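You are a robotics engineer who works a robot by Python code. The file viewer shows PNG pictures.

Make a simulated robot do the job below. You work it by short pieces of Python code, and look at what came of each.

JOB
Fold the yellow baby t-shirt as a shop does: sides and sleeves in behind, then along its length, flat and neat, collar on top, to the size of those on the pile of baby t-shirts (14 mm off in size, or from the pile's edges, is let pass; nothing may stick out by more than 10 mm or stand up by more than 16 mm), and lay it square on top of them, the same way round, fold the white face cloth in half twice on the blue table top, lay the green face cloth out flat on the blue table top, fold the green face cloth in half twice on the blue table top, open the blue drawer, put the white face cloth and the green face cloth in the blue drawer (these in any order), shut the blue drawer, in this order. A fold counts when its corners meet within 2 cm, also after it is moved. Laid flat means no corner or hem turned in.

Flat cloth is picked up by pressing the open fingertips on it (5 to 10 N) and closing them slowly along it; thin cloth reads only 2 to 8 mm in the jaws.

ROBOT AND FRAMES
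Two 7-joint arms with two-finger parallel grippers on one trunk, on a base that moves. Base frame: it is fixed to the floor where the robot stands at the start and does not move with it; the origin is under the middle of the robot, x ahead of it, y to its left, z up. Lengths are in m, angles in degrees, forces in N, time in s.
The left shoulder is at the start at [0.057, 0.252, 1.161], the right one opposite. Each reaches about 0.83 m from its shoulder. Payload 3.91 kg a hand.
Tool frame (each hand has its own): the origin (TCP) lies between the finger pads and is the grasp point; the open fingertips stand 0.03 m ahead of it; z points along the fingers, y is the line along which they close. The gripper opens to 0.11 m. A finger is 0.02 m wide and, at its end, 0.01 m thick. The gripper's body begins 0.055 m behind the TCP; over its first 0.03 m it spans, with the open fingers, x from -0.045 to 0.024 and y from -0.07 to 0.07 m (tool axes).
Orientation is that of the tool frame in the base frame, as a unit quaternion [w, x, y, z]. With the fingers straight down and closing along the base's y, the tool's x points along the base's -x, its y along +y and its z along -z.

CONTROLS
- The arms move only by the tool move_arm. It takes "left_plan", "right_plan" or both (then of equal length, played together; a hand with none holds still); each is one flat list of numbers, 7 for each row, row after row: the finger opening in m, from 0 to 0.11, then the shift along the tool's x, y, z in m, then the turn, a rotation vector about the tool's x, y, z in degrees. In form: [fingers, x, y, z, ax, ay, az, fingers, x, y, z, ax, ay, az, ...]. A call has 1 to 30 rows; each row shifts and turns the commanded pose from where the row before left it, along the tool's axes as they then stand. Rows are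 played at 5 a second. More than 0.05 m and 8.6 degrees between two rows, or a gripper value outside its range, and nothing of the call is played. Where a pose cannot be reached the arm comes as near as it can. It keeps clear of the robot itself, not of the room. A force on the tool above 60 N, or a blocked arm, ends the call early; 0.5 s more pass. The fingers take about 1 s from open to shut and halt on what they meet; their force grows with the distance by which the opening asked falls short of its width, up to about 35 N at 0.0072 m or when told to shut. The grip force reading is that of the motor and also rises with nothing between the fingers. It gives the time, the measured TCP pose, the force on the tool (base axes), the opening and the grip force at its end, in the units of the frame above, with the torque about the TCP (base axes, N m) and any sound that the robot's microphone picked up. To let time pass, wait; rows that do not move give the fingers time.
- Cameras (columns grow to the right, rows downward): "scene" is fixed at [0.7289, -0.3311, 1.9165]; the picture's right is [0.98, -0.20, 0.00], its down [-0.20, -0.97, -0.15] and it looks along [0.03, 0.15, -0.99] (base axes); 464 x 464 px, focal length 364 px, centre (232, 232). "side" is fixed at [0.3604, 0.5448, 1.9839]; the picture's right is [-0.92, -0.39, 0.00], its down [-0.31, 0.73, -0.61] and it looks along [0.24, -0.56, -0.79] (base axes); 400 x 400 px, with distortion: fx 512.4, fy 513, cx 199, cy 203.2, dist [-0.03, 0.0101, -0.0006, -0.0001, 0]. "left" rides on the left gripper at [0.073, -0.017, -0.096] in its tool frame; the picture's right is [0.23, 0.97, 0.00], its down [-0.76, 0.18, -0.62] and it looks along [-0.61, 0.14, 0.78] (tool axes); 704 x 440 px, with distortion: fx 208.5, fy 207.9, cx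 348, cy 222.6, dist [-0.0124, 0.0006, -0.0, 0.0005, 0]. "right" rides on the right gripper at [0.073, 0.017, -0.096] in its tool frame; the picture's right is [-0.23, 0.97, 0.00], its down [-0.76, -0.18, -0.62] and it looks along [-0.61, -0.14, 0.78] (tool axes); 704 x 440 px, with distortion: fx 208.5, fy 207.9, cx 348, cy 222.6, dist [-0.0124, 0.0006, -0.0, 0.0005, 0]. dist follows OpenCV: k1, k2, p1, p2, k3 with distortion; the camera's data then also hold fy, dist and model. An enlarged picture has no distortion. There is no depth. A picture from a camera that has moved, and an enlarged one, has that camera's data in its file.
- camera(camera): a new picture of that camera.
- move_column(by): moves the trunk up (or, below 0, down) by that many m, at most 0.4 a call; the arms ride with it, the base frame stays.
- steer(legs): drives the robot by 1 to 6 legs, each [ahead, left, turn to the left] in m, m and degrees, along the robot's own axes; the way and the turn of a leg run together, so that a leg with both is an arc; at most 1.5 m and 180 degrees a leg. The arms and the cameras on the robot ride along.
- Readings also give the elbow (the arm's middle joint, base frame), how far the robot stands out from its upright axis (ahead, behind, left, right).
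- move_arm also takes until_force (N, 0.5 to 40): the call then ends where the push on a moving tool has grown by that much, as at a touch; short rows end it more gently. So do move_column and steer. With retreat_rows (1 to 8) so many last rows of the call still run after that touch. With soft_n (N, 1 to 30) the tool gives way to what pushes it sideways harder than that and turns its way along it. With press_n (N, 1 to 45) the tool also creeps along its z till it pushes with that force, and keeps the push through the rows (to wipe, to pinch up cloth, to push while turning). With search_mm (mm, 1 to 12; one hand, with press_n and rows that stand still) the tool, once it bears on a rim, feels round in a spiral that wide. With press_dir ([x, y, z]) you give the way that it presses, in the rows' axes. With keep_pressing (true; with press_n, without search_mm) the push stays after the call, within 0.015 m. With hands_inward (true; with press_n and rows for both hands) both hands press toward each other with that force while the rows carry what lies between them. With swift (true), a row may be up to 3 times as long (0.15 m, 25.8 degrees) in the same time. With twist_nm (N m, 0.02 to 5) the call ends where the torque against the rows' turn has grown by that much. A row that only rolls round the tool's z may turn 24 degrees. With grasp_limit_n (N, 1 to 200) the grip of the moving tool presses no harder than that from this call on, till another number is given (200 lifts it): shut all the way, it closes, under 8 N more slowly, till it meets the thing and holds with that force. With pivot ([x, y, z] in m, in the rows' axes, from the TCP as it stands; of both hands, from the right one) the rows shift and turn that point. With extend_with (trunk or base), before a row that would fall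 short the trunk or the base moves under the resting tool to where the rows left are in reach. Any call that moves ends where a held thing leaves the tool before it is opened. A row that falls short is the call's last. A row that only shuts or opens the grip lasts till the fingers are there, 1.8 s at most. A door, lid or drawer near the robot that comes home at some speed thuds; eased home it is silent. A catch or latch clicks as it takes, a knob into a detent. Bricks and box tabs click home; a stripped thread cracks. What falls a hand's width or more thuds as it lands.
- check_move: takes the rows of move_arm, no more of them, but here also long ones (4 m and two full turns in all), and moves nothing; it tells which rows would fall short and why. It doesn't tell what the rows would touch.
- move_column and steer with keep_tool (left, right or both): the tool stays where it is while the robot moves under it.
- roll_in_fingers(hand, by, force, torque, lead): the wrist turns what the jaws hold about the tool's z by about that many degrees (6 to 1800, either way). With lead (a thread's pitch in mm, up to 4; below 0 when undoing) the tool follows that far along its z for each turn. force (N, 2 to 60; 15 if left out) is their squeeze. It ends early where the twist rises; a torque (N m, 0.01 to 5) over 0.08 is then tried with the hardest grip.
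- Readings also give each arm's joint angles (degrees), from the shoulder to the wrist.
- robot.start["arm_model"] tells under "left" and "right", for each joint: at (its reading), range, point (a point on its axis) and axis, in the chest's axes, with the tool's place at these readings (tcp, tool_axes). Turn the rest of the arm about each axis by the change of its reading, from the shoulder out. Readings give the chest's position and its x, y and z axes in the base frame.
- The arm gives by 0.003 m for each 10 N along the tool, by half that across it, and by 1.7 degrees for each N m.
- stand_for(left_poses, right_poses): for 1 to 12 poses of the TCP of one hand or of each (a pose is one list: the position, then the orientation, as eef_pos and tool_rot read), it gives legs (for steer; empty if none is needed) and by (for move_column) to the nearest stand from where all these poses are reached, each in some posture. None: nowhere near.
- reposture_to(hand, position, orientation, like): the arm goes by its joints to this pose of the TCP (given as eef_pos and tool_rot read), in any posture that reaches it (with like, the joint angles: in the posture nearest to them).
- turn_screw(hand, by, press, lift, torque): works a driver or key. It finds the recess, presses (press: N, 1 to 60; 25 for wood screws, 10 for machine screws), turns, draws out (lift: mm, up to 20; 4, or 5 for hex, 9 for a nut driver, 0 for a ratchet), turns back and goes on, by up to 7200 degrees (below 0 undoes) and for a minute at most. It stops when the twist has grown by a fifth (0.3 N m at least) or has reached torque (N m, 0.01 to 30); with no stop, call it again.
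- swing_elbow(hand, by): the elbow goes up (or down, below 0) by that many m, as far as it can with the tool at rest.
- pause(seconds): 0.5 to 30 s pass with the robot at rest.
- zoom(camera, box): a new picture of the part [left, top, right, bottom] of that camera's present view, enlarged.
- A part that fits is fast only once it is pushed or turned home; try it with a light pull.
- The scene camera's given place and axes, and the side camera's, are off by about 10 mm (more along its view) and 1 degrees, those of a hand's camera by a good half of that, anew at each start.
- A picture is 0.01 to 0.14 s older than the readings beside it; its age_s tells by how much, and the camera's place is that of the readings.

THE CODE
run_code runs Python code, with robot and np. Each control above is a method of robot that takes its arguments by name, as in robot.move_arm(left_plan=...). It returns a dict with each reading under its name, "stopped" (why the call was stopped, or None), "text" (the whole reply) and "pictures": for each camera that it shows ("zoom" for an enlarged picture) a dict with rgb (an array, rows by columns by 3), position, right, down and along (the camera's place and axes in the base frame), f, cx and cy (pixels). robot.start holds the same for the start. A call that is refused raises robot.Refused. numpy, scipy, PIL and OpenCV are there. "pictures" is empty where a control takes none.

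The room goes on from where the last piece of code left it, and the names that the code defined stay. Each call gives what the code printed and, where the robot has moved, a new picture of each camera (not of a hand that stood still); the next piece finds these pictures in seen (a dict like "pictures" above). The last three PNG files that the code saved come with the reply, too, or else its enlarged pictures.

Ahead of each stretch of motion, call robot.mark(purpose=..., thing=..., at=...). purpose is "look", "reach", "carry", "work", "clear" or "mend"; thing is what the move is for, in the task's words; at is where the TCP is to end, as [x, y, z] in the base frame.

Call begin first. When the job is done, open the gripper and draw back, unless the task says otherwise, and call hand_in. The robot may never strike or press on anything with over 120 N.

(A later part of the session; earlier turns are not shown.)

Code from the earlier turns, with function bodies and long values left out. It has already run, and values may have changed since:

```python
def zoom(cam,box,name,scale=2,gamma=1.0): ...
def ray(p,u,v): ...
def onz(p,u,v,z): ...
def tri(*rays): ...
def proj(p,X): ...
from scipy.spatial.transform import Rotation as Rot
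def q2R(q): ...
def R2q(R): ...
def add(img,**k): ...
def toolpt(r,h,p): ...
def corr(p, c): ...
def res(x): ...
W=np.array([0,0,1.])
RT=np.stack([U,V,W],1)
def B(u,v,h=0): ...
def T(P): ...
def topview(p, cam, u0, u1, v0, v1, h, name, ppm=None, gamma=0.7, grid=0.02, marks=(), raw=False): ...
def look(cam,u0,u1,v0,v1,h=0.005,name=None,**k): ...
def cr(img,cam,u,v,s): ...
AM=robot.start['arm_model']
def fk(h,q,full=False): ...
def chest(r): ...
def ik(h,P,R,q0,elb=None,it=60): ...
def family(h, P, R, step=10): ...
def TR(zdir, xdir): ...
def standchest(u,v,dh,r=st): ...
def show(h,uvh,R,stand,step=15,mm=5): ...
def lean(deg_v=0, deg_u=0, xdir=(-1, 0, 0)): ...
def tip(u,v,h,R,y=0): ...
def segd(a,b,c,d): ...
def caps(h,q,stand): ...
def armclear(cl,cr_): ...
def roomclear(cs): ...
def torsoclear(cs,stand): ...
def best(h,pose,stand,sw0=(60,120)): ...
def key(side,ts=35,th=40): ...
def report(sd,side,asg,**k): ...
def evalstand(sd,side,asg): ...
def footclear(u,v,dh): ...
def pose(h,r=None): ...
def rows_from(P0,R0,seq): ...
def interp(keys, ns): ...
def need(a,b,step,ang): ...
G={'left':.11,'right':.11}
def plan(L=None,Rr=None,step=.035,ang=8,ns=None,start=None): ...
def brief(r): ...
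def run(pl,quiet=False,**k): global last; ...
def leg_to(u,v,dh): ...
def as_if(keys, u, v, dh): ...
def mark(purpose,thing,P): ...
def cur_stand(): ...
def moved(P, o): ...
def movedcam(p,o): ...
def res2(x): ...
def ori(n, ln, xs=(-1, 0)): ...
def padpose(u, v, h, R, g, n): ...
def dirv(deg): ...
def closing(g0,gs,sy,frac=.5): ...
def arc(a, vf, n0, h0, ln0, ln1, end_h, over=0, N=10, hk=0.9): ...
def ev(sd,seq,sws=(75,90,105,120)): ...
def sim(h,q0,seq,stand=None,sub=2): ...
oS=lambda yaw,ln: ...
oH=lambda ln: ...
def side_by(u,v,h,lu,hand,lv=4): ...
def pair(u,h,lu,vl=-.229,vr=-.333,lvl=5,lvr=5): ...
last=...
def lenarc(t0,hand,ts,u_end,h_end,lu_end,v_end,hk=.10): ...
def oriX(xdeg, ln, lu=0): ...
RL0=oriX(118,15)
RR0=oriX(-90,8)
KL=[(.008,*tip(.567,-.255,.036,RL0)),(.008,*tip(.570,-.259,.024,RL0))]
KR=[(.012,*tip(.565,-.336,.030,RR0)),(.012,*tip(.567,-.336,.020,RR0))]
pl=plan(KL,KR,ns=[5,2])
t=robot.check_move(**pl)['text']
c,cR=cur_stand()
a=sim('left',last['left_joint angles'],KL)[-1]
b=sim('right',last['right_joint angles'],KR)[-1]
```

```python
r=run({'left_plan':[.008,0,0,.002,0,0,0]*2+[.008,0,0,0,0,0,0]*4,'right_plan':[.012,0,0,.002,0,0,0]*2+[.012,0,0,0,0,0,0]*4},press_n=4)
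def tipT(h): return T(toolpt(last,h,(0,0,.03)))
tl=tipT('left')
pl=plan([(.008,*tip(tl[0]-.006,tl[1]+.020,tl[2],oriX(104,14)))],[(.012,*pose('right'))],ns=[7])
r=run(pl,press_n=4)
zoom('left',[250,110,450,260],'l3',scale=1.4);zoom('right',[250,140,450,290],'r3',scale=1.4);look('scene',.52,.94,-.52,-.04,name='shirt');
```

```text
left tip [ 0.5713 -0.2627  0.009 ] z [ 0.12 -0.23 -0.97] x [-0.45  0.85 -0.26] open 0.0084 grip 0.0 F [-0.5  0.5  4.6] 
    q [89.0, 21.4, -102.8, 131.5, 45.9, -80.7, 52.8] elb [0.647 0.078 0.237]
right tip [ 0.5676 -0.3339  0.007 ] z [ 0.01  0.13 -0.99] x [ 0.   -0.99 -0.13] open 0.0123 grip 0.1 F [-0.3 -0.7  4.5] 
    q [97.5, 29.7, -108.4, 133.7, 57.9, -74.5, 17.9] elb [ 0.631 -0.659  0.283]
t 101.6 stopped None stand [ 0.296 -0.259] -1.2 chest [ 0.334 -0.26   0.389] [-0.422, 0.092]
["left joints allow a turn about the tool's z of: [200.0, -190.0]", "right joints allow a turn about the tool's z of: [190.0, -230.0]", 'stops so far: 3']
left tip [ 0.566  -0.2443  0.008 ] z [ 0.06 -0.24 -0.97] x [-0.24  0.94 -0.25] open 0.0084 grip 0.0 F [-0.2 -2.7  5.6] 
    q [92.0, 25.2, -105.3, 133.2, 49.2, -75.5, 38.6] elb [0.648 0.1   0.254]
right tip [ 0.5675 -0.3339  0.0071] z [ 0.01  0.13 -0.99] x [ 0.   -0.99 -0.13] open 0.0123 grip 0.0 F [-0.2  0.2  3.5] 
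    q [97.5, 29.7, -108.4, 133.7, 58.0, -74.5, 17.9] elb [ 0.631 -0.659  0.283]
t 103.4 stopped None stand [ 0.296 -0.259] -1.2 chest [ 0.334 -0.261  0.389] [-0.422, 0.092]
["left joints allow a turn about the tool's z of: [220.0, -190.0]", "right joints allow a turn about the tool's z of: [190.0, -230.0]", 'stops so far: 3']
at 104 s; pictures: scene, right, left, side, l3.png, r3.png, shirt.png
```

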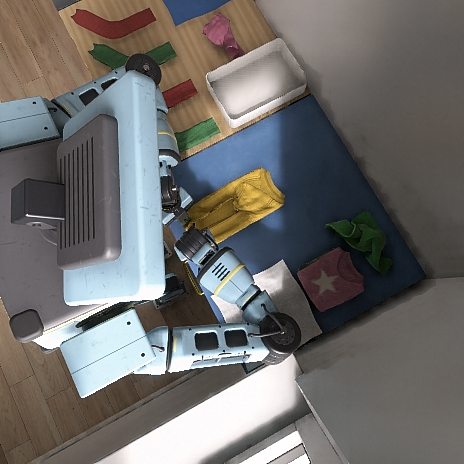

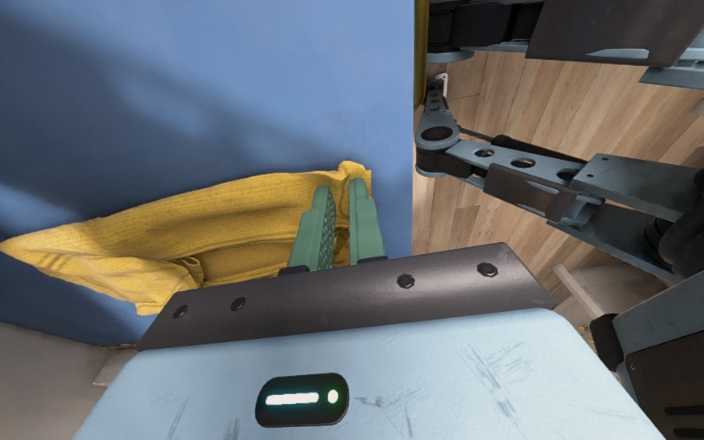

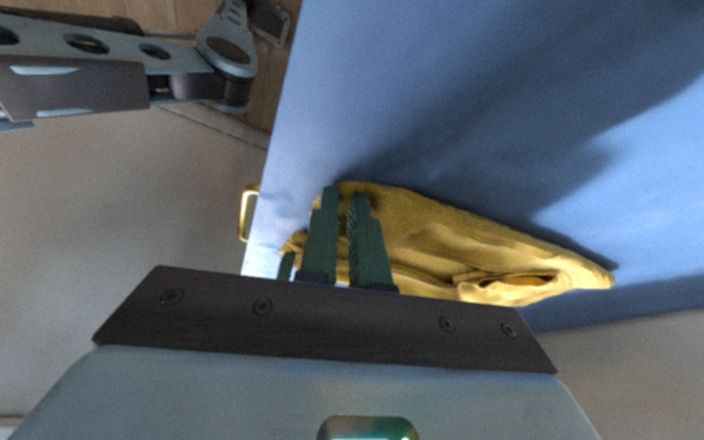

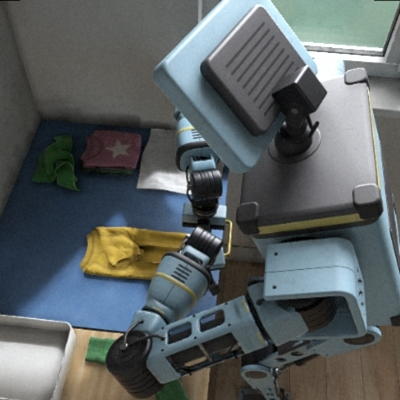

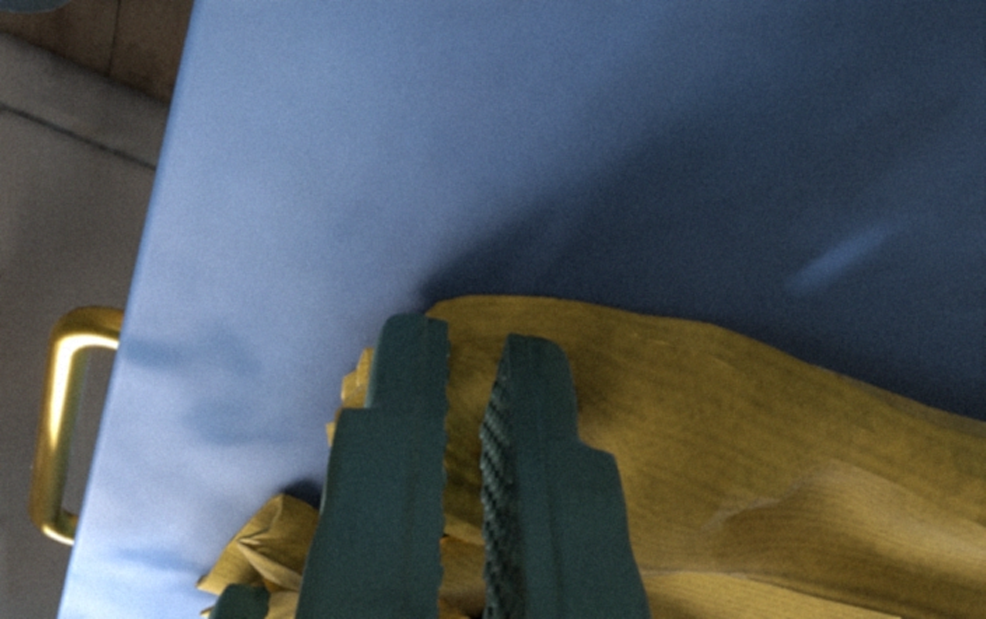

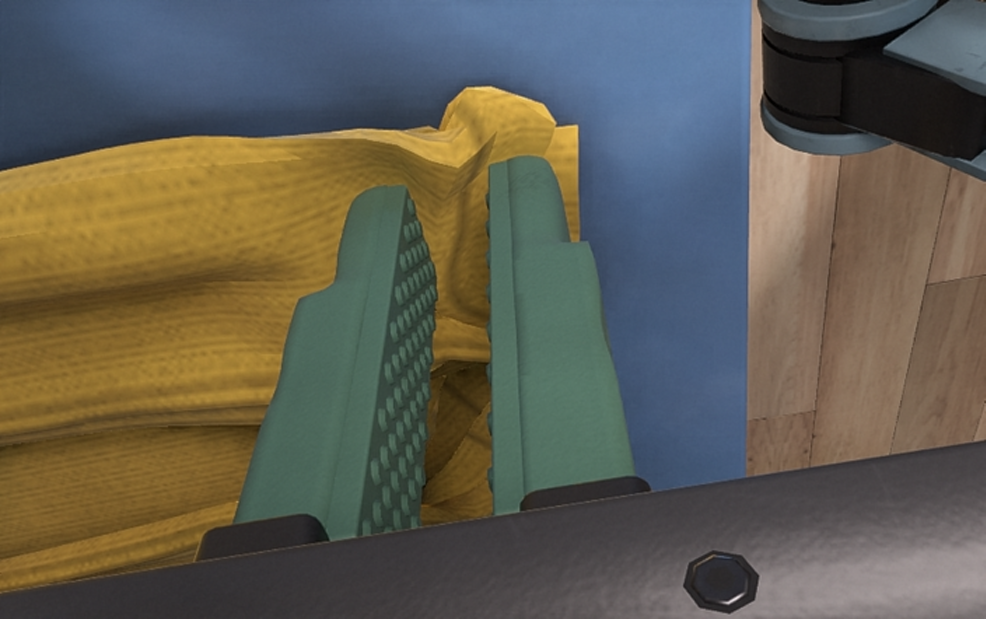

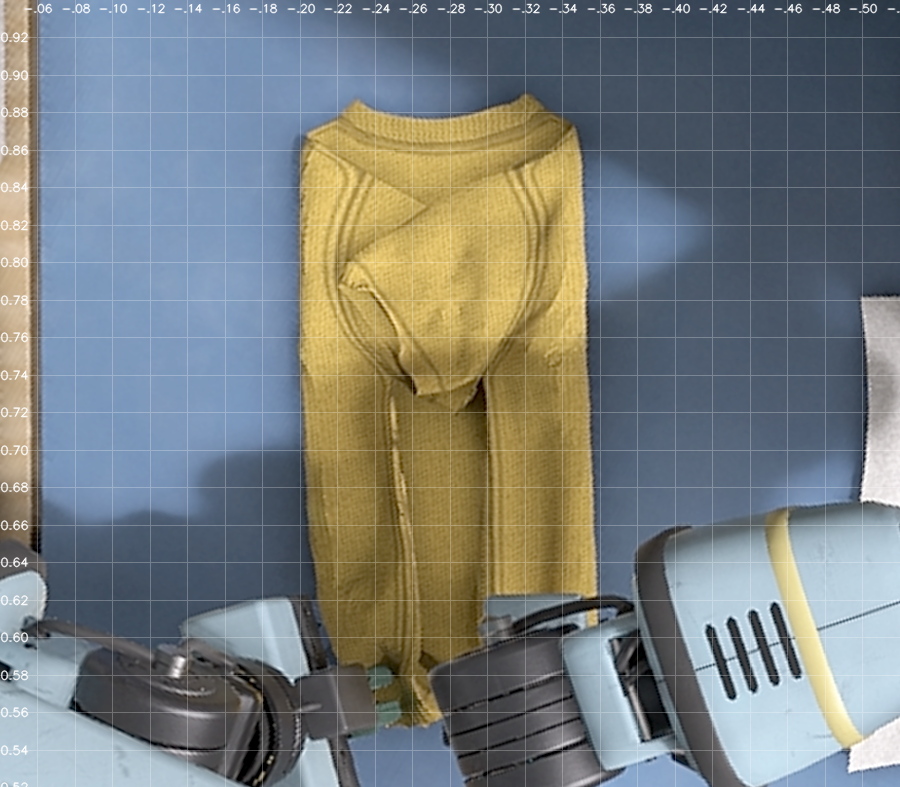

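```python
tl=tipT('left')
r=run(plan([(.008,*tip(tl[0]-.004,tl[1]+.024,tl[2],oriX(90,12)))],[(.012,*pose('right'))],ns=[8]),press_n=4)
zoom('left',[250,110,450,260],'l3',scale=1.4)
KL=[(.012,*tip(.563,-.216,.030,oriX(95,14))),(.034,*tip(.565,-.195,.05,oriX(125,18)))]
KR=[(.012,*tip(.567,-.338,.028,oriX(-95,10))),(.034,*tip(.567,-.365,.05,oriX(-125,18)))]
pl=plan(KL,KR,ns=[2,5]);print(robot.check_move(**pl)['text']);r=run(pl)
zoom('right',[250,110,480,290],'r3',scale=1.4);look('scene',.52,.94,-.52,-.04,name='shirt');
```

```text
left tip [ 0.5615 -0.2219  0.0074] z [-0.01 -0.21 -0.98] x [ 0.    0.98 -0.21] open 0.0084 grip 0.4 F [ 0.4 -3.2  7.4] 
    q [95.8, 28.1, -107.9, 133.7, 55.4, -71.7, 22.1] elb [0.649 0.116 0.274]
right tip [ 0.5675 -0.3337  0.0069] z [ 0.    0.13 -0.99] x [ 0.   -0.99 -0.13] open 0.0123 grip 0.2 F [-0.4  0.4  3.5] 
    q [97.4, 29.7, -108.4, 133.7, 57.9, -74.5, 17.9] elb [ 0.631 -0.659  0.283]
t 106.9 stopped None stand [ 0.296 -0.259] -1.2 chest [ 0.334 -0.261  0.389] [-0.422, 0.092]
["left joints allow a turn about the tool's z of: [240.0, -190.0]", "right joints allow a turn about the tool's z of: [190.0, -230.0]", 'stops so far: 3']
left hand would fall short: row 6, 7 (row 6: joint 4 at its end (1 is at the shoulder); short by 0.003 m and 2.0 degrees; the last pose is in reach with the trunk moved by 0.05 m; with extend_with the robot looks for a place from which the rows are in reach)
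right hand would fall short: row 6, 7 (row 6: joint 4 at its end (1 is at the shoulder); short by 0.007 m and 5.0 degrees; the last pose is in reach with the trunk moved by 0.05 m; with extend_with the robot looks for a place from which the rows are in reach)
left tip [ 0.5665 -0.1999  0.0448] z [ 0.14 -0.25 -0.96] x [-0.43  0.86 -0.28] open 0.0294 grip 0.0 F [-0.3 -0.3 -0.4] 
    q [93.3, 34.3, -102.4, 144.0, 47.1, -80.2, 50.5] elb [0.632 0.149 0.268]
right tip [ 0.5686 -0.3521  0.0432] z [ 0.11  0.24 -0.97] x [-0.39 -0.88 -0.26] open 0.0297 grip 0.0 F [ 0.1 -0.1 -0.3] 
    q [94.3, 39.3, -102.2, 144.0, 50.6, -77.1, 40.9] elb [ 0.6   -0.707  0.278]
t 109.1 stopped None stand [ 0.296 -0.259] -1.2 chest [ 0.335 -0.261  0.388] [-0.422, 0.092]
['left hand out of reach, approached as far as the arm can: row 6 (row 6: joint 4 at its end (1 is at the shoulder); short by 0.003 m and 2.0 degrees)', 'right hand out of reach, approached as far as the arm can: row 6 (row 6: joint 4 at its end (1 is at the shoulder); short by 0.007 m and 5.0 degrees)', "left joints allow a turn about the tool's z of: [280.0, -160.0]", "right joints allow a turn about the tool's z of: [170.0, -260.0]", 'stops so far: 3']
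at 109 s; pictures: scene, right, left, side, l3.png, r3.png, shirt.png
```

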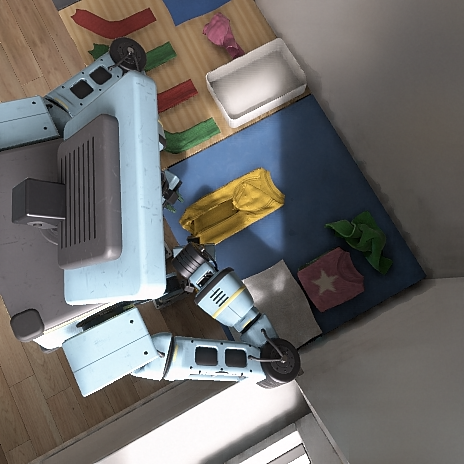

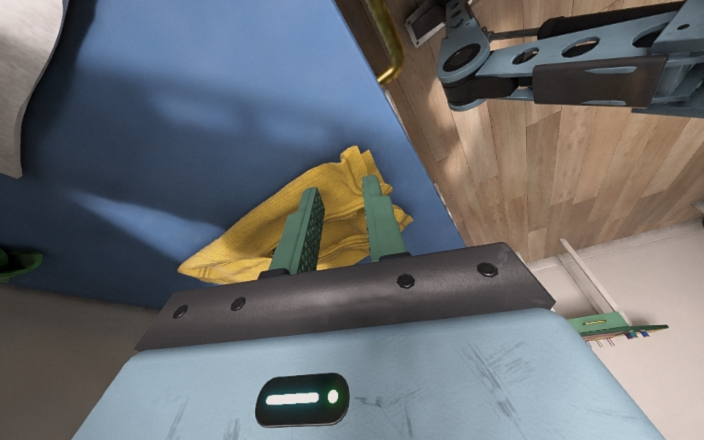

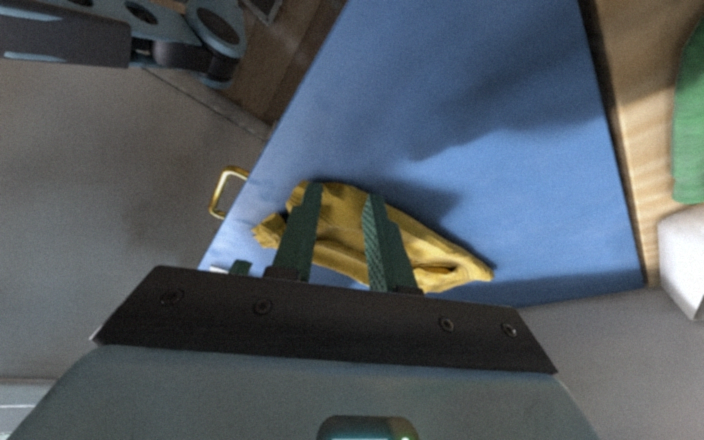

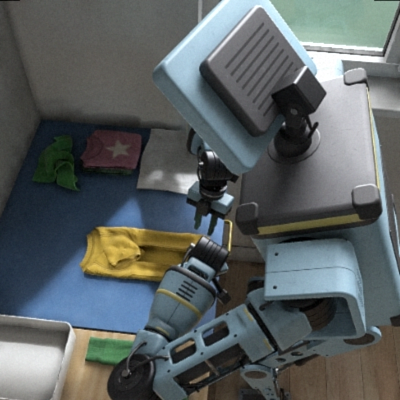

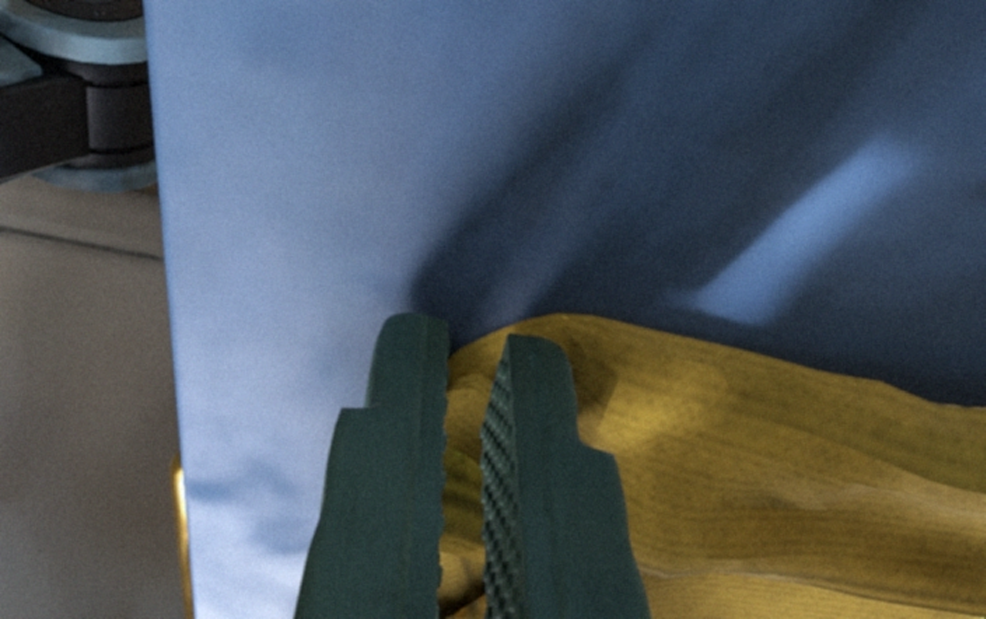

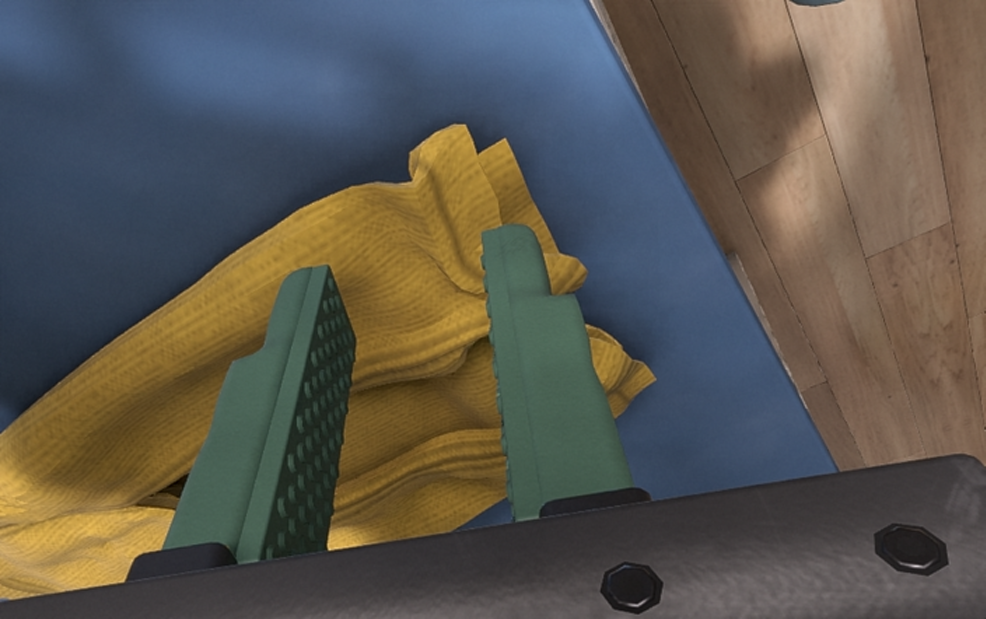

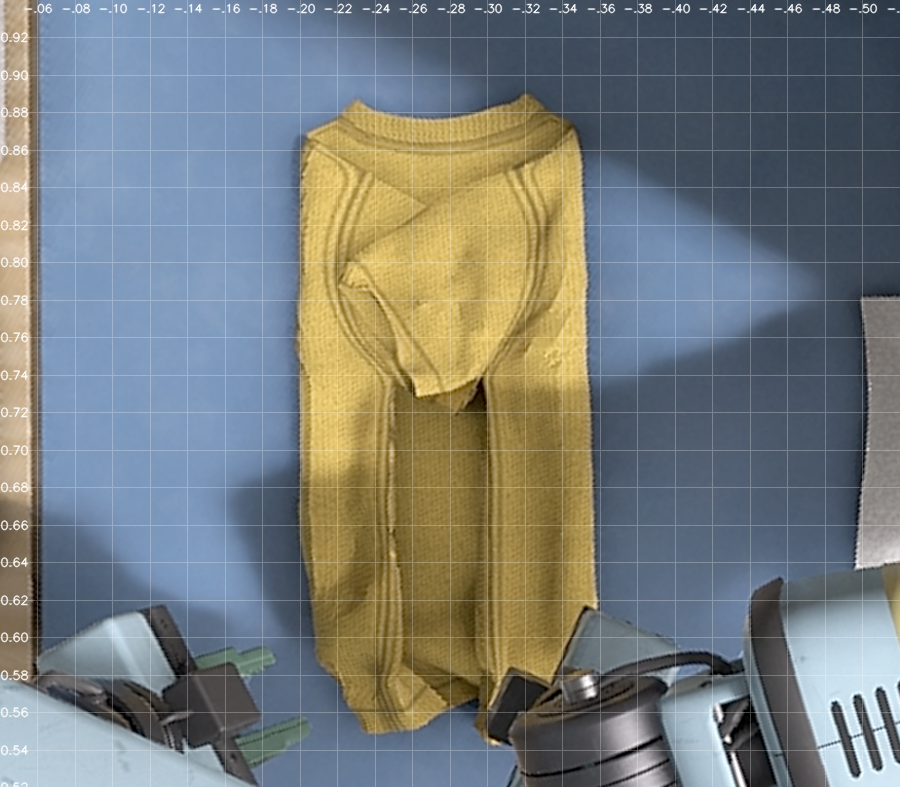

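```python
def tray(hand,phi,beta):
    s=np.array([0,1. if hand=='left' else -1.,0]);p=np.radians(phi);b=np.radians(beta)
    a=np.array([-np.cos(p),0,np.sin(p)]);n=np.array([np.sin(p),0,np.cos(p)])
    return TR(-(np.cos(b)*s+np.sin(b)*n),-a)
FK=[(.566,.004,0,80),(.575,.045,25,55),(.60,.095,60,30),(.66,.128,90,10),(.74,.125,120,-10),(.805,.085,155,-28),(.842,.042,180,-35)]
def foldkeys(hand,v): return [(0,*tip(u,v,h,tray(hand,ph,be))) for u,h,ph,be in FK]
def trial(sd,hand,keys,sw,step=.03):
    c,cR=sd;F=[f for f in family(hand,cR.T@(keys[0][1]-c),cR.T@keys[0][2],15) if f[1][5]<0 and f[0]==sw]
    if not F: return None
    sq=interp(keys,[need(a,b,step,8) for a,b in zip(keys,keys[1:])]);o=sim(hand,F[0][1],sq,sd)
    lo,hi=np.array(AM[hand]['range']).T;Q=np.array([a[0] for a in o])
    return dict(err=round(max(a[1] for a in o),4),mg=np.minimum(Q-lo,hi-Q).min(0).round(),room=round(min(roomclear(caps(hand,q,sd)[:2]) for q in Q),3),low=round(min(roomclear(caps(hand,q,sd)) for q in Q),3),torso=round(min(torsoclear(caps(hand,q,sd),sd) for q in Q),3),q0=Q[0].round(),q1=Q[-1].round())
for s_ in((.296,-.259,-1.2),(.262,-.20,0),(.25,-.17,0),(.245,-.21,0)):
    sd=standchest(*s_);print(s_)
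    for sw in(105,120,135): print('  R',sw,trial(sd,'right',foldkeys('right',-.33),sw))
    print('  L',trial(sd,'left',foldkeys('left',-.225),105))
```

```text
(0.296, -0.259, -1.2)
  R 105 {'err': np.float64(0.0), 'mg': array([62., 55., 29., 11.,  0., 52., 45.]), 'room': np.float64(-0.041), 'low': np.float64(-0.041), 'torso': np.float64(0.127), 'q0': array([ 100.,   35., -110.,  133.,   63.,  -63.,  -77.]), 'q1': array([ 107.,   32., -118.,   77.,  164.,  -37.,   -9.])}
  R 120 {'err': np.float64(0.0), 'mg': array([55., 52., 23., 11.,  0., 64., 38.]), 'room': np.float64(-0.041), 'low': np.float64(-0.041), 'torso': np.float64(0.119), 'q0': array([ 113.,   29., -124.,  133.,   64.,  -51.,  -69.]), 'q1': array([ 107.,   32., -118.,   77.,  164.,  -37.,   -9.])}
  R 135 {'err': np.float64(0.0), 'mg': array([40., 43.,  4., 11.,  0., 65., 33.]), 'room': np.float64(-0.041), 'low': np.float64(-0.041), 'torso': np.float64(0.096), 'q0': array([ 125.,   20., -136.,  133.,   62.,  -37.,  -59.]), 'q1': array([ 107.,   32., -118.,   77.,  164.,  -37.,   -9.])}
  L {'err': np.float64(0.0), 'mg': array([62., 53., 29., 12.,  0., 50., 49.]), 'room': np.float64(0.078), 'low': np.float64(0.031), 'torso': np.float64(0.123), 'q0': array([  98.,   30., -108.,  132.,   62.,  -65.,  -71.]), 'q1': array([ 108.,   32., -118.,   80.,  164.,  -32.,   -6.])}
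(0.262, -0.2, 0)
  R 105 {'err': np.float64(0.0), 'mg': array([66., 60., 35., 12.,  0., 53., 35.]), 'room': np.float64(-0.022), 'low': np.float64(-0.022), 'torso': np.float64(0.137), 'q0': array([ 104.,   47., -112.,  132.,   69.,  -59.,  -90.]), 'q1': array([ 101.,   37., -107.,   67.,  155.,  -50.,   -8.])}
  R 120 {'err': np.float64(0.0), 'mg': array([49., 60., 16., 12.,  0., 53., 29.]), 'room': np.float64(-0.022), 'low': np.float64(-0.022), 'torso': np.float64(0.137), 'q0': array([ 119.,   40., -130.,  132.,   70.,  -45.,  -84.]), 'q1': array([ 101.,   37., -107.,   67.,  155.,  -50.,   -8.])}
  R 135 {'err': np.float64(0.0), 'mg': array([37., 52.,  0., 12.,  0., 53., 25.]), 'room': np.float64(-0.022), 'low': np.float64(-0.022), 'torso': np.float64(0.118), 'q0': array([ 132.,   29., -146.,  132.,   68.,  -30.,  -75.]), 'q1': array([ 101.,   37., -107.,   67.,  155.,  -50.,   -8.])}
  L {'err': np.float64(0.0), 'mg': array([64., 42., 31., 25.,  0., 49., 58.]), 'room': np.float64(0.078), 'low': np.float64(0.031), 'torso': np.float64(0.098), 'q0': array([  98.,   19., -104.,  119.,   68.,  -66.,  -75.]), 'q1': array([ 105.,   19., -116.,   65.,  164.,  -36.,   -3.])}
(0.25, -0.17, 0)
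  R 105 {'err': np.float64(0.0), 'mg': array([64., 61., 33., 13.,  0., 47., 32.]), 'room': np.float64(-0.013), 'low': np.float64(-0.013), 'torso': np.float64(0.138), 'q0': array([ 106.,   52., -114.,  131.,   72.,  -57.,  -98.]), 'q1': array([  98.,   38., -101.,   61.,  151.,  -56.,   -8.])}
  R 120 {'err': np.float64(0.0), 'mg': array([46., 61., 12., 13.,  0., 47., 25.]), 'room': np.float64(-0.013), 'low': np.float64(-0.013), 'torso': np.float64(0.138), 'q0': array([ 123.,   45., -134.,  131.,   74.,  -43.,  -92.]), 'q1': array([  98.,   38., -101.,   61.,  151.,  -56.,   -8.])}
  R 135 {'err': np.float64(0.0), 'mg': array([37., 59.,  0., 13.,  0., 47., 22.]), 'room': np.float64(-0.013), 'low': np.float64(-0.013), 'torso': np.float64(0.134), 'q0': array([ 133.,   36., -147.,  131.,   74.,  -31.,  -86.]), 'q1': array([  98.,   38., -101.,   61.,  151.,  -56.,   -8.])}
  L {'err': np.float64(0.0), 'mg': array([65., 36., 32., 31.,  0., 49., 61.]), 'room': np.float64(0.078), 'low': np.float64(0.031), 'torso': np.float64(0.085), 'q0': array([  98.,   14., -102.,  113.,   70.,  -66.,  -77.]), 'q1': array([ 104.,   13., -115.,   58.,  164.,  -38.,   -2.])}
(0.245, -0.21, 0)
  R 105 {'err': np.float64(0.0), 'mg': array([66., 56., 36., 15.,  0., 52., 37.]), 'room': np.float64(-0.025), 'low': np.float64(-0.025), 'torso': np.float64(0.129), 'q0': array([ 104.,   45., -111.,  129.,   71.,  -59.,  -92.]), 'q1': array([ 102.,   33., -108.,   61.,  158.,  -52.,   -9.])}
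  R 120 {'err': np.float64(0.0), 'mg': array([51., 56., 19., 15.,  0., 53., 31.]), 'room': np.float64(-0.025), 'low': np.float64(-0.025), 'torso': np.float64(0.129), 'q0': array([ 119.,   39., -128.,  129.,   74.,  -45.,  -87.]), 'q1': array([ 102.,   33., -108.,   61.,  158.,  -52.,   -9.])}
  R 135 {'err': np.float64(0.0), 'mg': array([37., 51.,  1., 15.,  0., 53., 26.]), 'room': np.float64(-0.025), 'low': np.float64(-0.025), 'torso': np.float64(0.115), 'q0': array([ 131.,   28., -143.,  129.,   74.,  -30.,  -80.]), 'q1': array([ 102.,   33., -108.,   61.,  158.,  -52.,   -9.])}
  L {'err': np.float64(0.0), 'mg': array([65., 40., 33., 27.,  0., 50., 56.]), 'room': np.float64(0.078), 'low': np.float64(0.031), 'torso': np.float64(0.095), 'q0': array([  99.,   21., -104.,  117.,   70.,  -65.,  -79.]), 'q1': array([ 104.,   17., -114.,   59.,  164.,  -41.,   -4.])}
at 109 s; pictures: none, as the robot has not moved
```

```python
def rollori(hand,ln,rho):
    s=1. if hand=='left' else -1.
    R=TR((0,-s*np.sin(np.radians(ln)),-np.cos(np.radians(ln))),(1,0,0))
    return R@Rot.from_rotvec([0,0,-s*np.radians(rho)]).as_matrix()
print(RT.T@rollori('left',50,90)[:,0],RT.T@rollori('right',50,90)[:,0])
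FK=[(.566,.004,10,0),(.575,.045,30,25),(.60,.095,43,58),(.66,.125,48,90),(.74,.120,48,118),(.805,.083,50,152),(.842,.042,52,180)]
def foldkeys(hand,v): return [(0,*tip(u,v,h,rollori(hand,ln,ro))) for u,h,ln,ro in FK]
for s_ in((.262,-.20,0),(.25,-.17,0),(.245,-.15,-8),(.22,-.2,0)):
    sd=standchest(*s_);print(s_)
    for sw in(105,120): print('  R',sw,trial(sd,'right',foldkeys('right',-.33),sw))
    print('  L',trial(sd,'left',foldkeys('left',-.225),105))
sd=standchest(.25,-.17,0);c,cR=sd
for k in foldkeys('right',-.33):
    print([(f[0],round(f[2]),round(roomclear(caps('right',f[1],sd)[:2]),3),tuple(T(caps('right',f[1],sd)[0][1]).round(2).tolist())) for f in family('right',cR.T@(k[1]-c),cR.T@k[2],15) if f[1][5]<0 and f[0] in(90,105,120,135)])
```

```text
[ 0.      0.6428 -0.766 ] [ 0.     -0.6428 -0.766 ]
(0.262, -0.2, 0)
  R 105 {'err': np.float64(0.0), 'mg': array([65., 61., 35.,  8., 20., 55., 90.]), 'room': np.float64(0.053), 'low': np.float64(0.042), 'torso': np.float64(0.138), 'q0': array([ 102.,   48., -112.,  135.,   62.,  -60.,  -82.]), 'q1': array([  98.,   38., -100.,   68.,  144.,  -51.,    0.])}
  R 120 {'err': np.float64(0.0), 'mg': array([50., 58., 18.,  8.,  3., 67., 98.]), 'room': np.float64(0.059), 'low': np.float64(0.042), 'torso': np.float64(0.134), 'q0': array([ 118.,   42., -129.,  135.,   62.,  -48.,  -74.]), 'q1': array([ 107.,   35., -117.,   68.,  161.,  -47.,   -9.])}
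  L {'err': np.float64(0.0), 'mg': array([ 73.,  42.,  43.,  15.,  57.,  47., 105.]), 'room': np.float64(0.127), 'low': np.float64(0.042), 'torso': np.float64(0.098), 'q0': array([  97.,   19., -104.,  121.,   63.,  -68.,  -67.]), 'q1': array([ 84.,  20., -72.,  66., 107., -53.,  25.])}
(0.25, -0.17, 0)
  R 105 {'err': np.float64(0.0), 'mg': array([62., 60., 34., 10., 13., 57., 83.]), 'room': np.float64(0.073), 'low': np.float64(0.042), 'torso': np.float64(0.138), 'q0': array([ 105.,   54., -113.,  134.,   66.,  -58.,  -89.]), 'q1': array([ 101.,   37., -105.,   63.,  151.,  -54.,   -6.])}
  R 120 {'err': np.float64(0.0), 'mg': array([46., 58., 14., 10.,  0., 63., 89.]), 'room': np.float64(0.079), 'low': np.float64(0.042), 'torso': np.float64(0.134), 'q0': array([ 121.,   47., -133.,  134.,   66.,  -45.,  -82.]), 'q1': array([ 107.,   35., -118.,   63.,  164.,  -52.,  -13.])}
  L {'err': np.float64(0.0), 'mg': array([ 73.,  36.,  44.,  20.,  61.,  47., 104.]), 'room': np.float64(0.127), 'low': np.float64(0.042), 'torso': np.float64(0.086), 'q0': array([  97.,   14., -103.,  115.,   65.,  -68.,  -68.]), 'q1': array([ 83.,  13., -68.,  59., 103., -56.,  24.])}
(0.245, -0.15, -8)
  R 105 {'err': np.float64(0.0), 'mg': array([63., 45., 37., 17., 14., 49., 72.]), 'room': np.float64(0.073), 'low': np.float64(0.042), 'torso': np.float64(0.105), 'q0': array([ 104.,   47., -110.,  127.,   72.,  -59., -100.]), 'q1': array([  99.,   22., -102.,   43.,  150.,  -66.,  -10.])}
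  R 120 {'err': np.float64(0.0), 'mg': array([51., 43., 19., 17.,  0., 51., 75.]), 'room': np.float64(0.098), 'low': np.float64(0.042), 'torso': np.float64(0.102), 'q0': array([ 119.,   41., -128.,  127.,   75.,  -46.,  -95.]), 'q1': array([ 104.,   20., -116.,   43.,  164.,  -64.,  -15.])}
  L {'err': np.float64(0.0), 'mg': array([ 72.,  41.,  44.,  16.,  63.,  47., 111.]), 'room': np.float64(0.127), 'low': np.float64(0.042), 'torso': np.float64(0.097), 'q0': array([  98.,   18., -103.,  118.,   62.,  -68.,  -61.]), 'q1': array([ 81.,  23., -67.,  69., 101., -51.,  31.])}
(0.22, -0.2, 0)
  R 105 {'err': np.float64(0.0), 'mg': array([65., 52., 37., 15., 17., 56., 83.]), 'room': np.float64(0.064), 'low': np.float64(0.042), 'torso': np.float64(0.121), 'q0': array([ 104.,   47., -110.,  128.,   69.,  -59.,  -89.]), 'q1': array([ 98.,  29., -99.,  52., 147., -59.,  -4.])}
  R 120 {'err': np.float64(0.0), 'mg': array([51., 51., 20., 15.,  0., 59., 88.]), 'room': np.float64(0.071), 'low': np.float64(0.042), 'torso': np.float64(0.118), 'q0': array([ 119.,   41., -127.,  128.,   71.,  -46.,  -84.]), 'q1': array([ 105.,   28., -115.,   52.,  164.,  -56.,  -12.])}
  L {'err': np.float64(0.0), 'mg': array([71., 35., 45., 23., 50., 49., 97.]), 'room': np.float64(0.127), 'low': np.float64(0.042), 'torso': np.float64(0.085), 'q0': array([  99.,   19., -102.,  115.,   67.,  -66.,  -75.]), 'q1': array([ 88.,  12., -73.,  48., 114., -58.,  15.])}
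[(90, 11, np.float64(0.023), (0.5, -0.67, 0.27)), (105, 11, np.float64(0.084), (0.54, -0.66, 0.33)), (120, 11, np.float64(0.113), (0.57, -0.63, 0.39)), (120, 7, np.float64(0.113), (0.57, -0.63, 0.39)), (135, 0, np.float64(0.144), (0.59, -0.58, 0.44))]
[(90, 10, np.float64(0.045), (0.45, -0.71, 0.3)), (105, 10, np.float64(0.095), (0.48, -0.7, 0.37)), (105, 1, np.float64(0.095), (0.48, -0.7, 0.37)), (120, 2, np.float64(0.112), (0.52, -0.68, 0.43)), (120, 10, np.float64(0.112), (0.52, -0.68, 0.43)), (135, 8, np.float64(0.121), (0.55, -0.63, 0.48))]
[(90, 13, np.float64(0.072), (0.43, -0.73, 0.33)), (105, 13, np.float64(0.082), (0.46, -0.72, 0.39)), (105, 13, np.float64(0.082), (0.46, -0.72, 0.39)), (120, 13, np.float64(0.109), (0.49, -0.69, 0.45))]
[(90, 25, np.float64(0.083), (0.46, -0.72, 0.34)), (105, 20, np.float64(0.093), (0.48, -0.71, 0.4)), (105, 14, np.float64(0.093), (0.48, -0.71, 0.4)), (120, 4, np.float64(0.12), (0.5, -0.68, 0.46))]
[(90, 40, np.float64(0.08), (0.51, -0.69, 0.33)), (105, 22, np.float64(0.108), (0.52, -0.68, 0.39)), (105, 7, np.float64(0.108), (0.52, -0.68, 0.39))]
[(90, 32, np.float64(0.071), (0.55, -0.64, 0.31)), (105, 14, np.float64(0.109), (0.56, -0.64, 0.35))]
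[(90, 26, np.float64(0.078), (0.57, -0.6, 0.28)), (105, 9, np.float64(0.105), (0.58, -0.6, 0.32))]
at 109 s; pictures: none, as the robot has not moved
```

```python
def safe(KL=None,KR=None,ns=None,step=.035,ang=8,minroom=.02,minarm=.005,go=True,**kw):
    # plans, checks reach and clearance, and only then moves
    K={h:[(G[h],*pose(h))]+list(k) for h,k in(('left',KL),('right',KR)) if k is not None}
    n=len(next(iter(K.values())))-1
    ns=ns or [max(need(k[i],k[i+1],step,ang) for k in K.values()) for i in range(n)]
    sq={h:interp(k,ns) for h,k in K.items()};pl={h+'_plan':rows_from(K[h][0][1],K[h][0][2],sq[h]) for h in K}
    sd=cur_stand();N=sum(ns)
    Q={h:([a[0] for a in sim(h,last[h+'_joint angles'],sq[h])] if h in K else [np.array(last[h+'_joint angles'])]*N) for h in('left','right')}
    C={h:[caps(h,q,sd) for q in Q[h]] for h in Q}
    room=min(roomclear(c[:3]) for h in K for c in C[h]);arm=min(armclear(a,b) for a,b in zip(C['left'],C['right']))
    t=robot.check_move(**pl)['text'] if N<=30 else 'too many rows'
    ok=t.startswith('every') and room>minroom and arm>minarm
    print('rows',N,'room %.3f arm %.3f'%(room,arm),t,'OK' if ok else 'NOT MOVED')
    if not ok or not go: print({h:Q[h][-1].round() for h in K})
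    if ok and go: return run(pl,**kw)
mark('reach','yellow baby t-shirt, hem corners',B(.566,-.28,.07))
last=robot.steer(legs=[leg_to(.245,-.195,0)]);brief(last)
KL=[(.034,*tip(.566,-.222,.048,rollori('left',14,0)))];KR=[(.034,*tip(.566,-.358,.044,rollori('right',14,0)))]
r=safe(KL,KR)
look('scene',.52,.72,-.40,-.16,name='shirt',grid=.01)
look('right',.51,.64,-.39,-.17,name='rt',h=.006,gamma=1,grid=.01);look('left',.51,.64,-.39,-.17,name='lt',h=.012,gamma=1,grid=.01);
```

```text
left tip [ 0.5152 -0.1302  0.0446] z [ 0.14 -0.25 -0.96] x [-0.44  0.85 -0.28] open 0.0294 grip 0.1 F [ 0.4 -0.  -0.1] 
    q [93.3, 34.1, -102.3, 144.0, 47.3, -80.3, 50.5] elb [0.575 0.218 0.268]
right tip [ 0.5201 -0.2814  0.0432] z [ 0.11  0.24 -0.97] x [-0.38 -0.89 -0.26] open 0.0297 grip 0.2 F [ 0.3  0.1 -0.2] 
    q [94.3, 39.3, -102.2, 143.9, 50.6, -77.0, 40.8] elb [ 0.559 -0.635  0.278]
t 110.7 stopped None stand [ 0.243 -0.198] 0.0 chest [ 0.285 -0.194  0.387] [-0.422, 0.093]
['stops so far: 3']
rows 15 room 0.055 arm 0.034 every row is in reach OK
left tip [ 0.5658 -0.2217  0.0479] z [-0.   -0.24 -0.97] x [ 1. -0. -0.] open 0.0342 grip 0.0 F [ 0.2 -0.1  0.2] 
    q [116.8, 13.3, -115.0, 121.3, 73.3, -55.1, -67.5] elb [0.635 0.106 0.382]
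right tip [ 0.5655 -0.3584  0.0436] z [-0.    0.24 -0.97] x [ 1. -0. -0.] open 0.0339 grip 0.1 F [-0.2  0.3  0.1] 
    q [118.8, 51.4, -123.1, 136.7, 69.8, -54.0, -91.7] elb [ 0.53  -0.692  0.381]
t 114.1 stopped None stand [ 0.243 -0.198] 0.0 chest [ 0.285 -0.194  0.389] [-0.422, 0.093]
["left joints allow a turn about the tool's z of: [110.0, -270.0]", "right joints allow a turn about the tool's z of: [270.0, -90.0]", 'stops so far: 3']
at 114 s; pictures: scene, right, left, side, shirt.png, rt.png, lt.png
```

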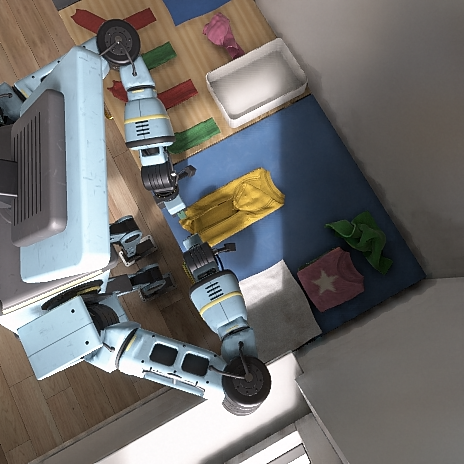

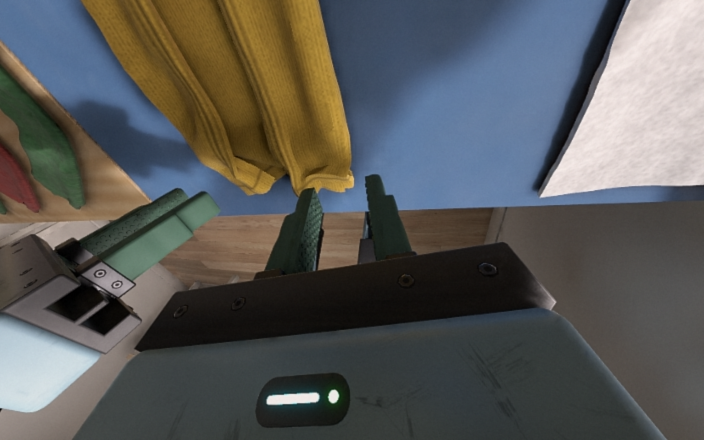

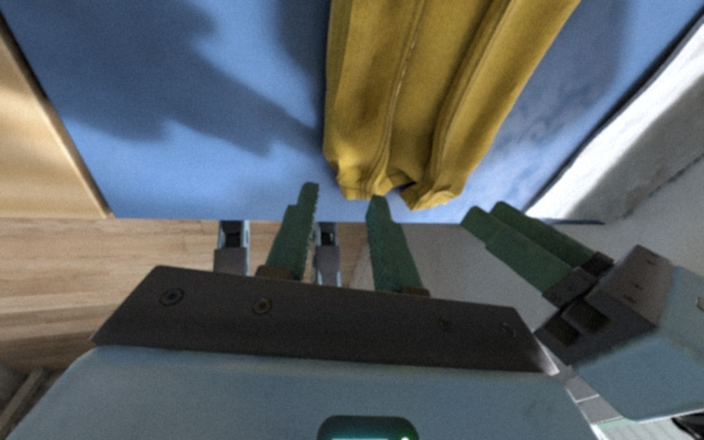

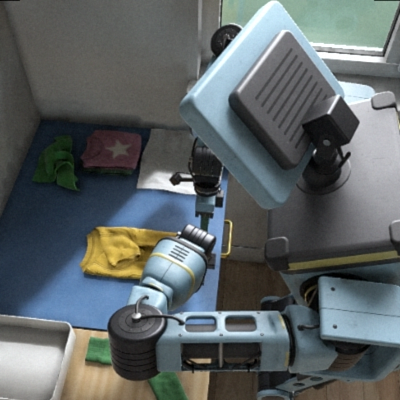

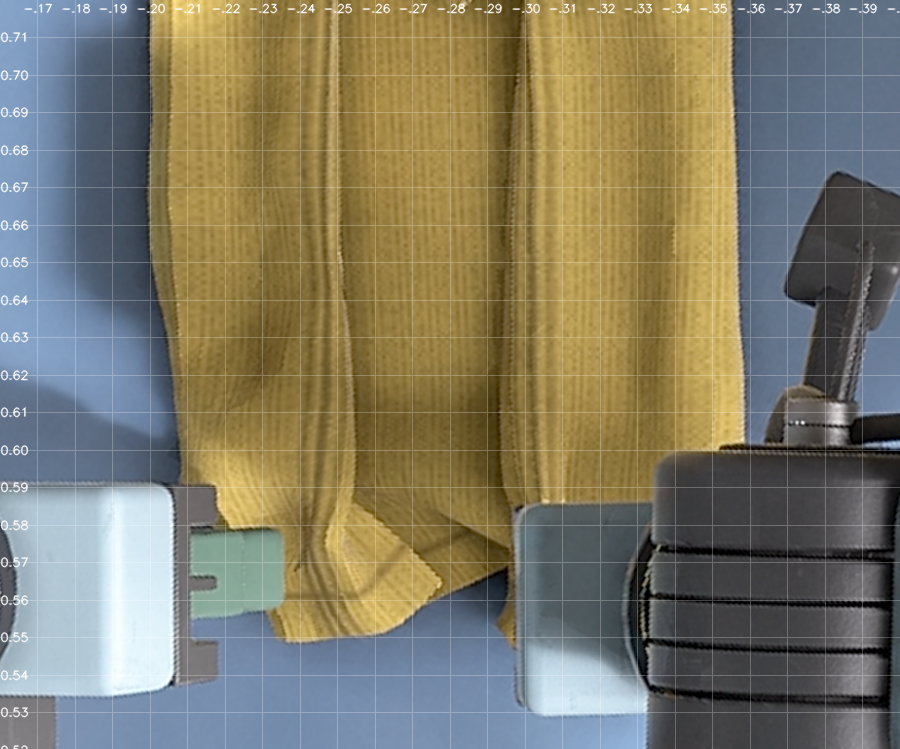

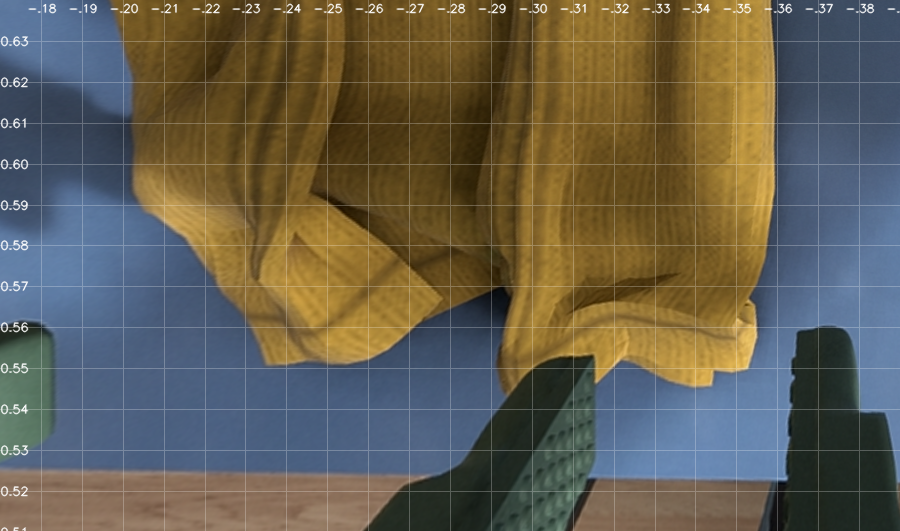

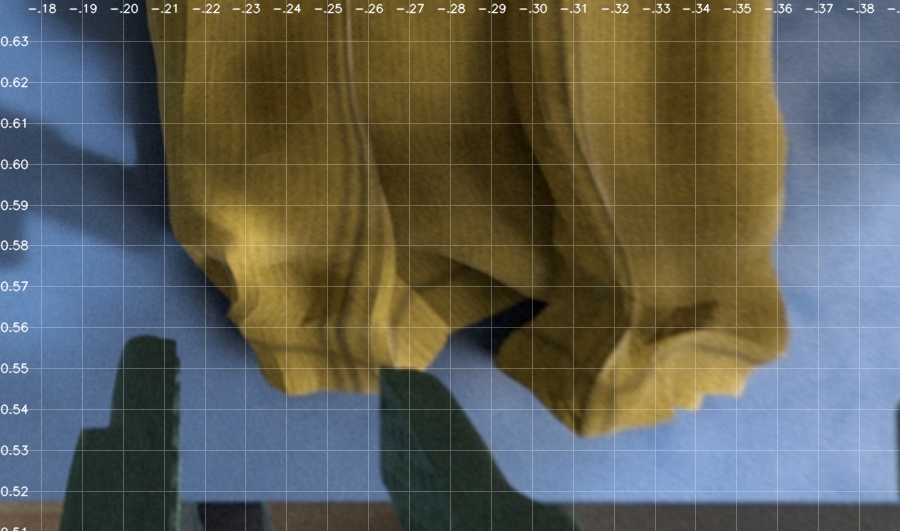

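```python
def ori2(n,ln,xs): return ori(n,ln,xs)
nR=np.array([0,-1.]);RRp=ori(nR,7,(1,0))
nL=dirv(20);RLp=ori(nL,7,(1,0))
kR=padpose(.568,-.333,.016,RRp,.031,nR)
mark('reach','yellow baby t-shirt, right hem corner',kR[1])
r=safe([(.031,*tip(.562,-.205,.045,ori(dirv(10),14,(1,0))))],[kR],ns=[4])
if r:
    r=run({'right_plan':[.031,0,0,.002,0,0,0]*2+[.031,0,0,0,0,0,0]*6},press_n=7)
    sy=-np.sign((RT.T@pose('right')[1][:,1])[:2]@nR);print(sy)
    mark('work','yellow baby t-shirt, pinch right hem corner',kR[1])
    r=run({'right_plan':closing(.031,[.026,.021,.016,.011,.006,0],sy)},press_n=7)
    zoom('right',[250,110,450,260],'r3',scale=1.4);zoom('left',[330,110,560,280],'l3',scale=1.4)
```

```text
rows 4 room 0.088 arm 0.032 every row is in reach OK
left tip [ 0.5623 -0.2048  0.0448] z [ 0.04 -0.24 -0.97] x [ 0.98  0.18 -0.  ] open 0.0314 grip 0.0 F [-0.7 -0.2 -0.8] 
    q [115.3, 16.4, -115.2, 125.5, 66.7, -57.4, -54.1] elb [0.631 0.125 0.373]
right tip [ 0.5686 -0.348   0.0144] z [ 0.    0.12 -0.99] x [ 1. -0.  0.] open 0.0308 grip 0.1 F [-0.2  0.3 -0.1] 
    q [115.1, 42.3, -123.2, 132.7, 66.0, -59.2, -84.4] elb [ 0.565 -0.653  0.367]
t 115.4 stopped None stand [ 0.243 -0.198] 0.0 chest [ 0.285 -0.194  0.389] [-0.422, 0.093]
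["left joints allow a turn about the tool's z of: [150.0, -270.0]", "right joints allow a turn about the tool's z of: [270.0, -100.0]", 'stops so far: 3']
left tip [ 0.5619 -0.2051  0.0448] z [ 0.04 -0.24 -0.97] x [ 0.98  0.18 -0.  ] open 0.0314 grip 0.0 F [-0.2 -0.3 -0.1] 
    q [115.3, 16.3, -115.2, 125.5, 66.8, -57.4, -54.1] elb [0.632 0.124 0.373]
right tip [ 0.5688 -0.3461  0.0041] z [ 0.    0.13 -0.99] x [ 1. -0.  0.] open 0.0308 grip 0.1 F [-0.6 -1.3  6. ] 
    q [113.5, 41.8, -123.5, 131.6, 64.3, -58.4, -84.1] elb [ 0.566 -0.65   0.36 ]
t 117.4 stopped None stand [ 0.243 -0.198] 0.0 chest [ 0.285 -0.194  0.389] [-0.422, 0.093]
["right joints allow a turn about the tool's z of: [270.0, -100.0]", 'stops so far: 3']
-1.0
left tip [ 0.5619 -0.205   0.045 ] z [ 0.04 -0.24 -0.97] x [ 0.98  0.18 -0.  ] open 0.0314 grip 0.0 F [-0.4 -0.4 -0.3] 
    q [115.3, 16.4, -115.2, 125.5, 66.8, -57.4, -54.1] elb [0.632 0.124 0.373]
right tip [ 0.5689 -0.3346  0.0053] z [ 0.    0.13 -0.99] x [1. 0. 0.] open 0.0062 grip 5.1 F [ 0.  -1.7  7.6] 
    q [113.0, 39.6, -122.4, 131.2, 64.4, -59.3, -82.5] elb [ 0.573 -0.64   0.358]
t 123.5 stopped None stand [ 0.243 -0.198] 0.0 chest [ 0.285 -0.194  0.389] [-0.422, 0.093]
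["right joints allow a turn about the tool's z of: [270.0, -100.0]", 'stops so far: 3']
at 124 s; pictures: scene, right, left, side, r3.png, l3.png
```

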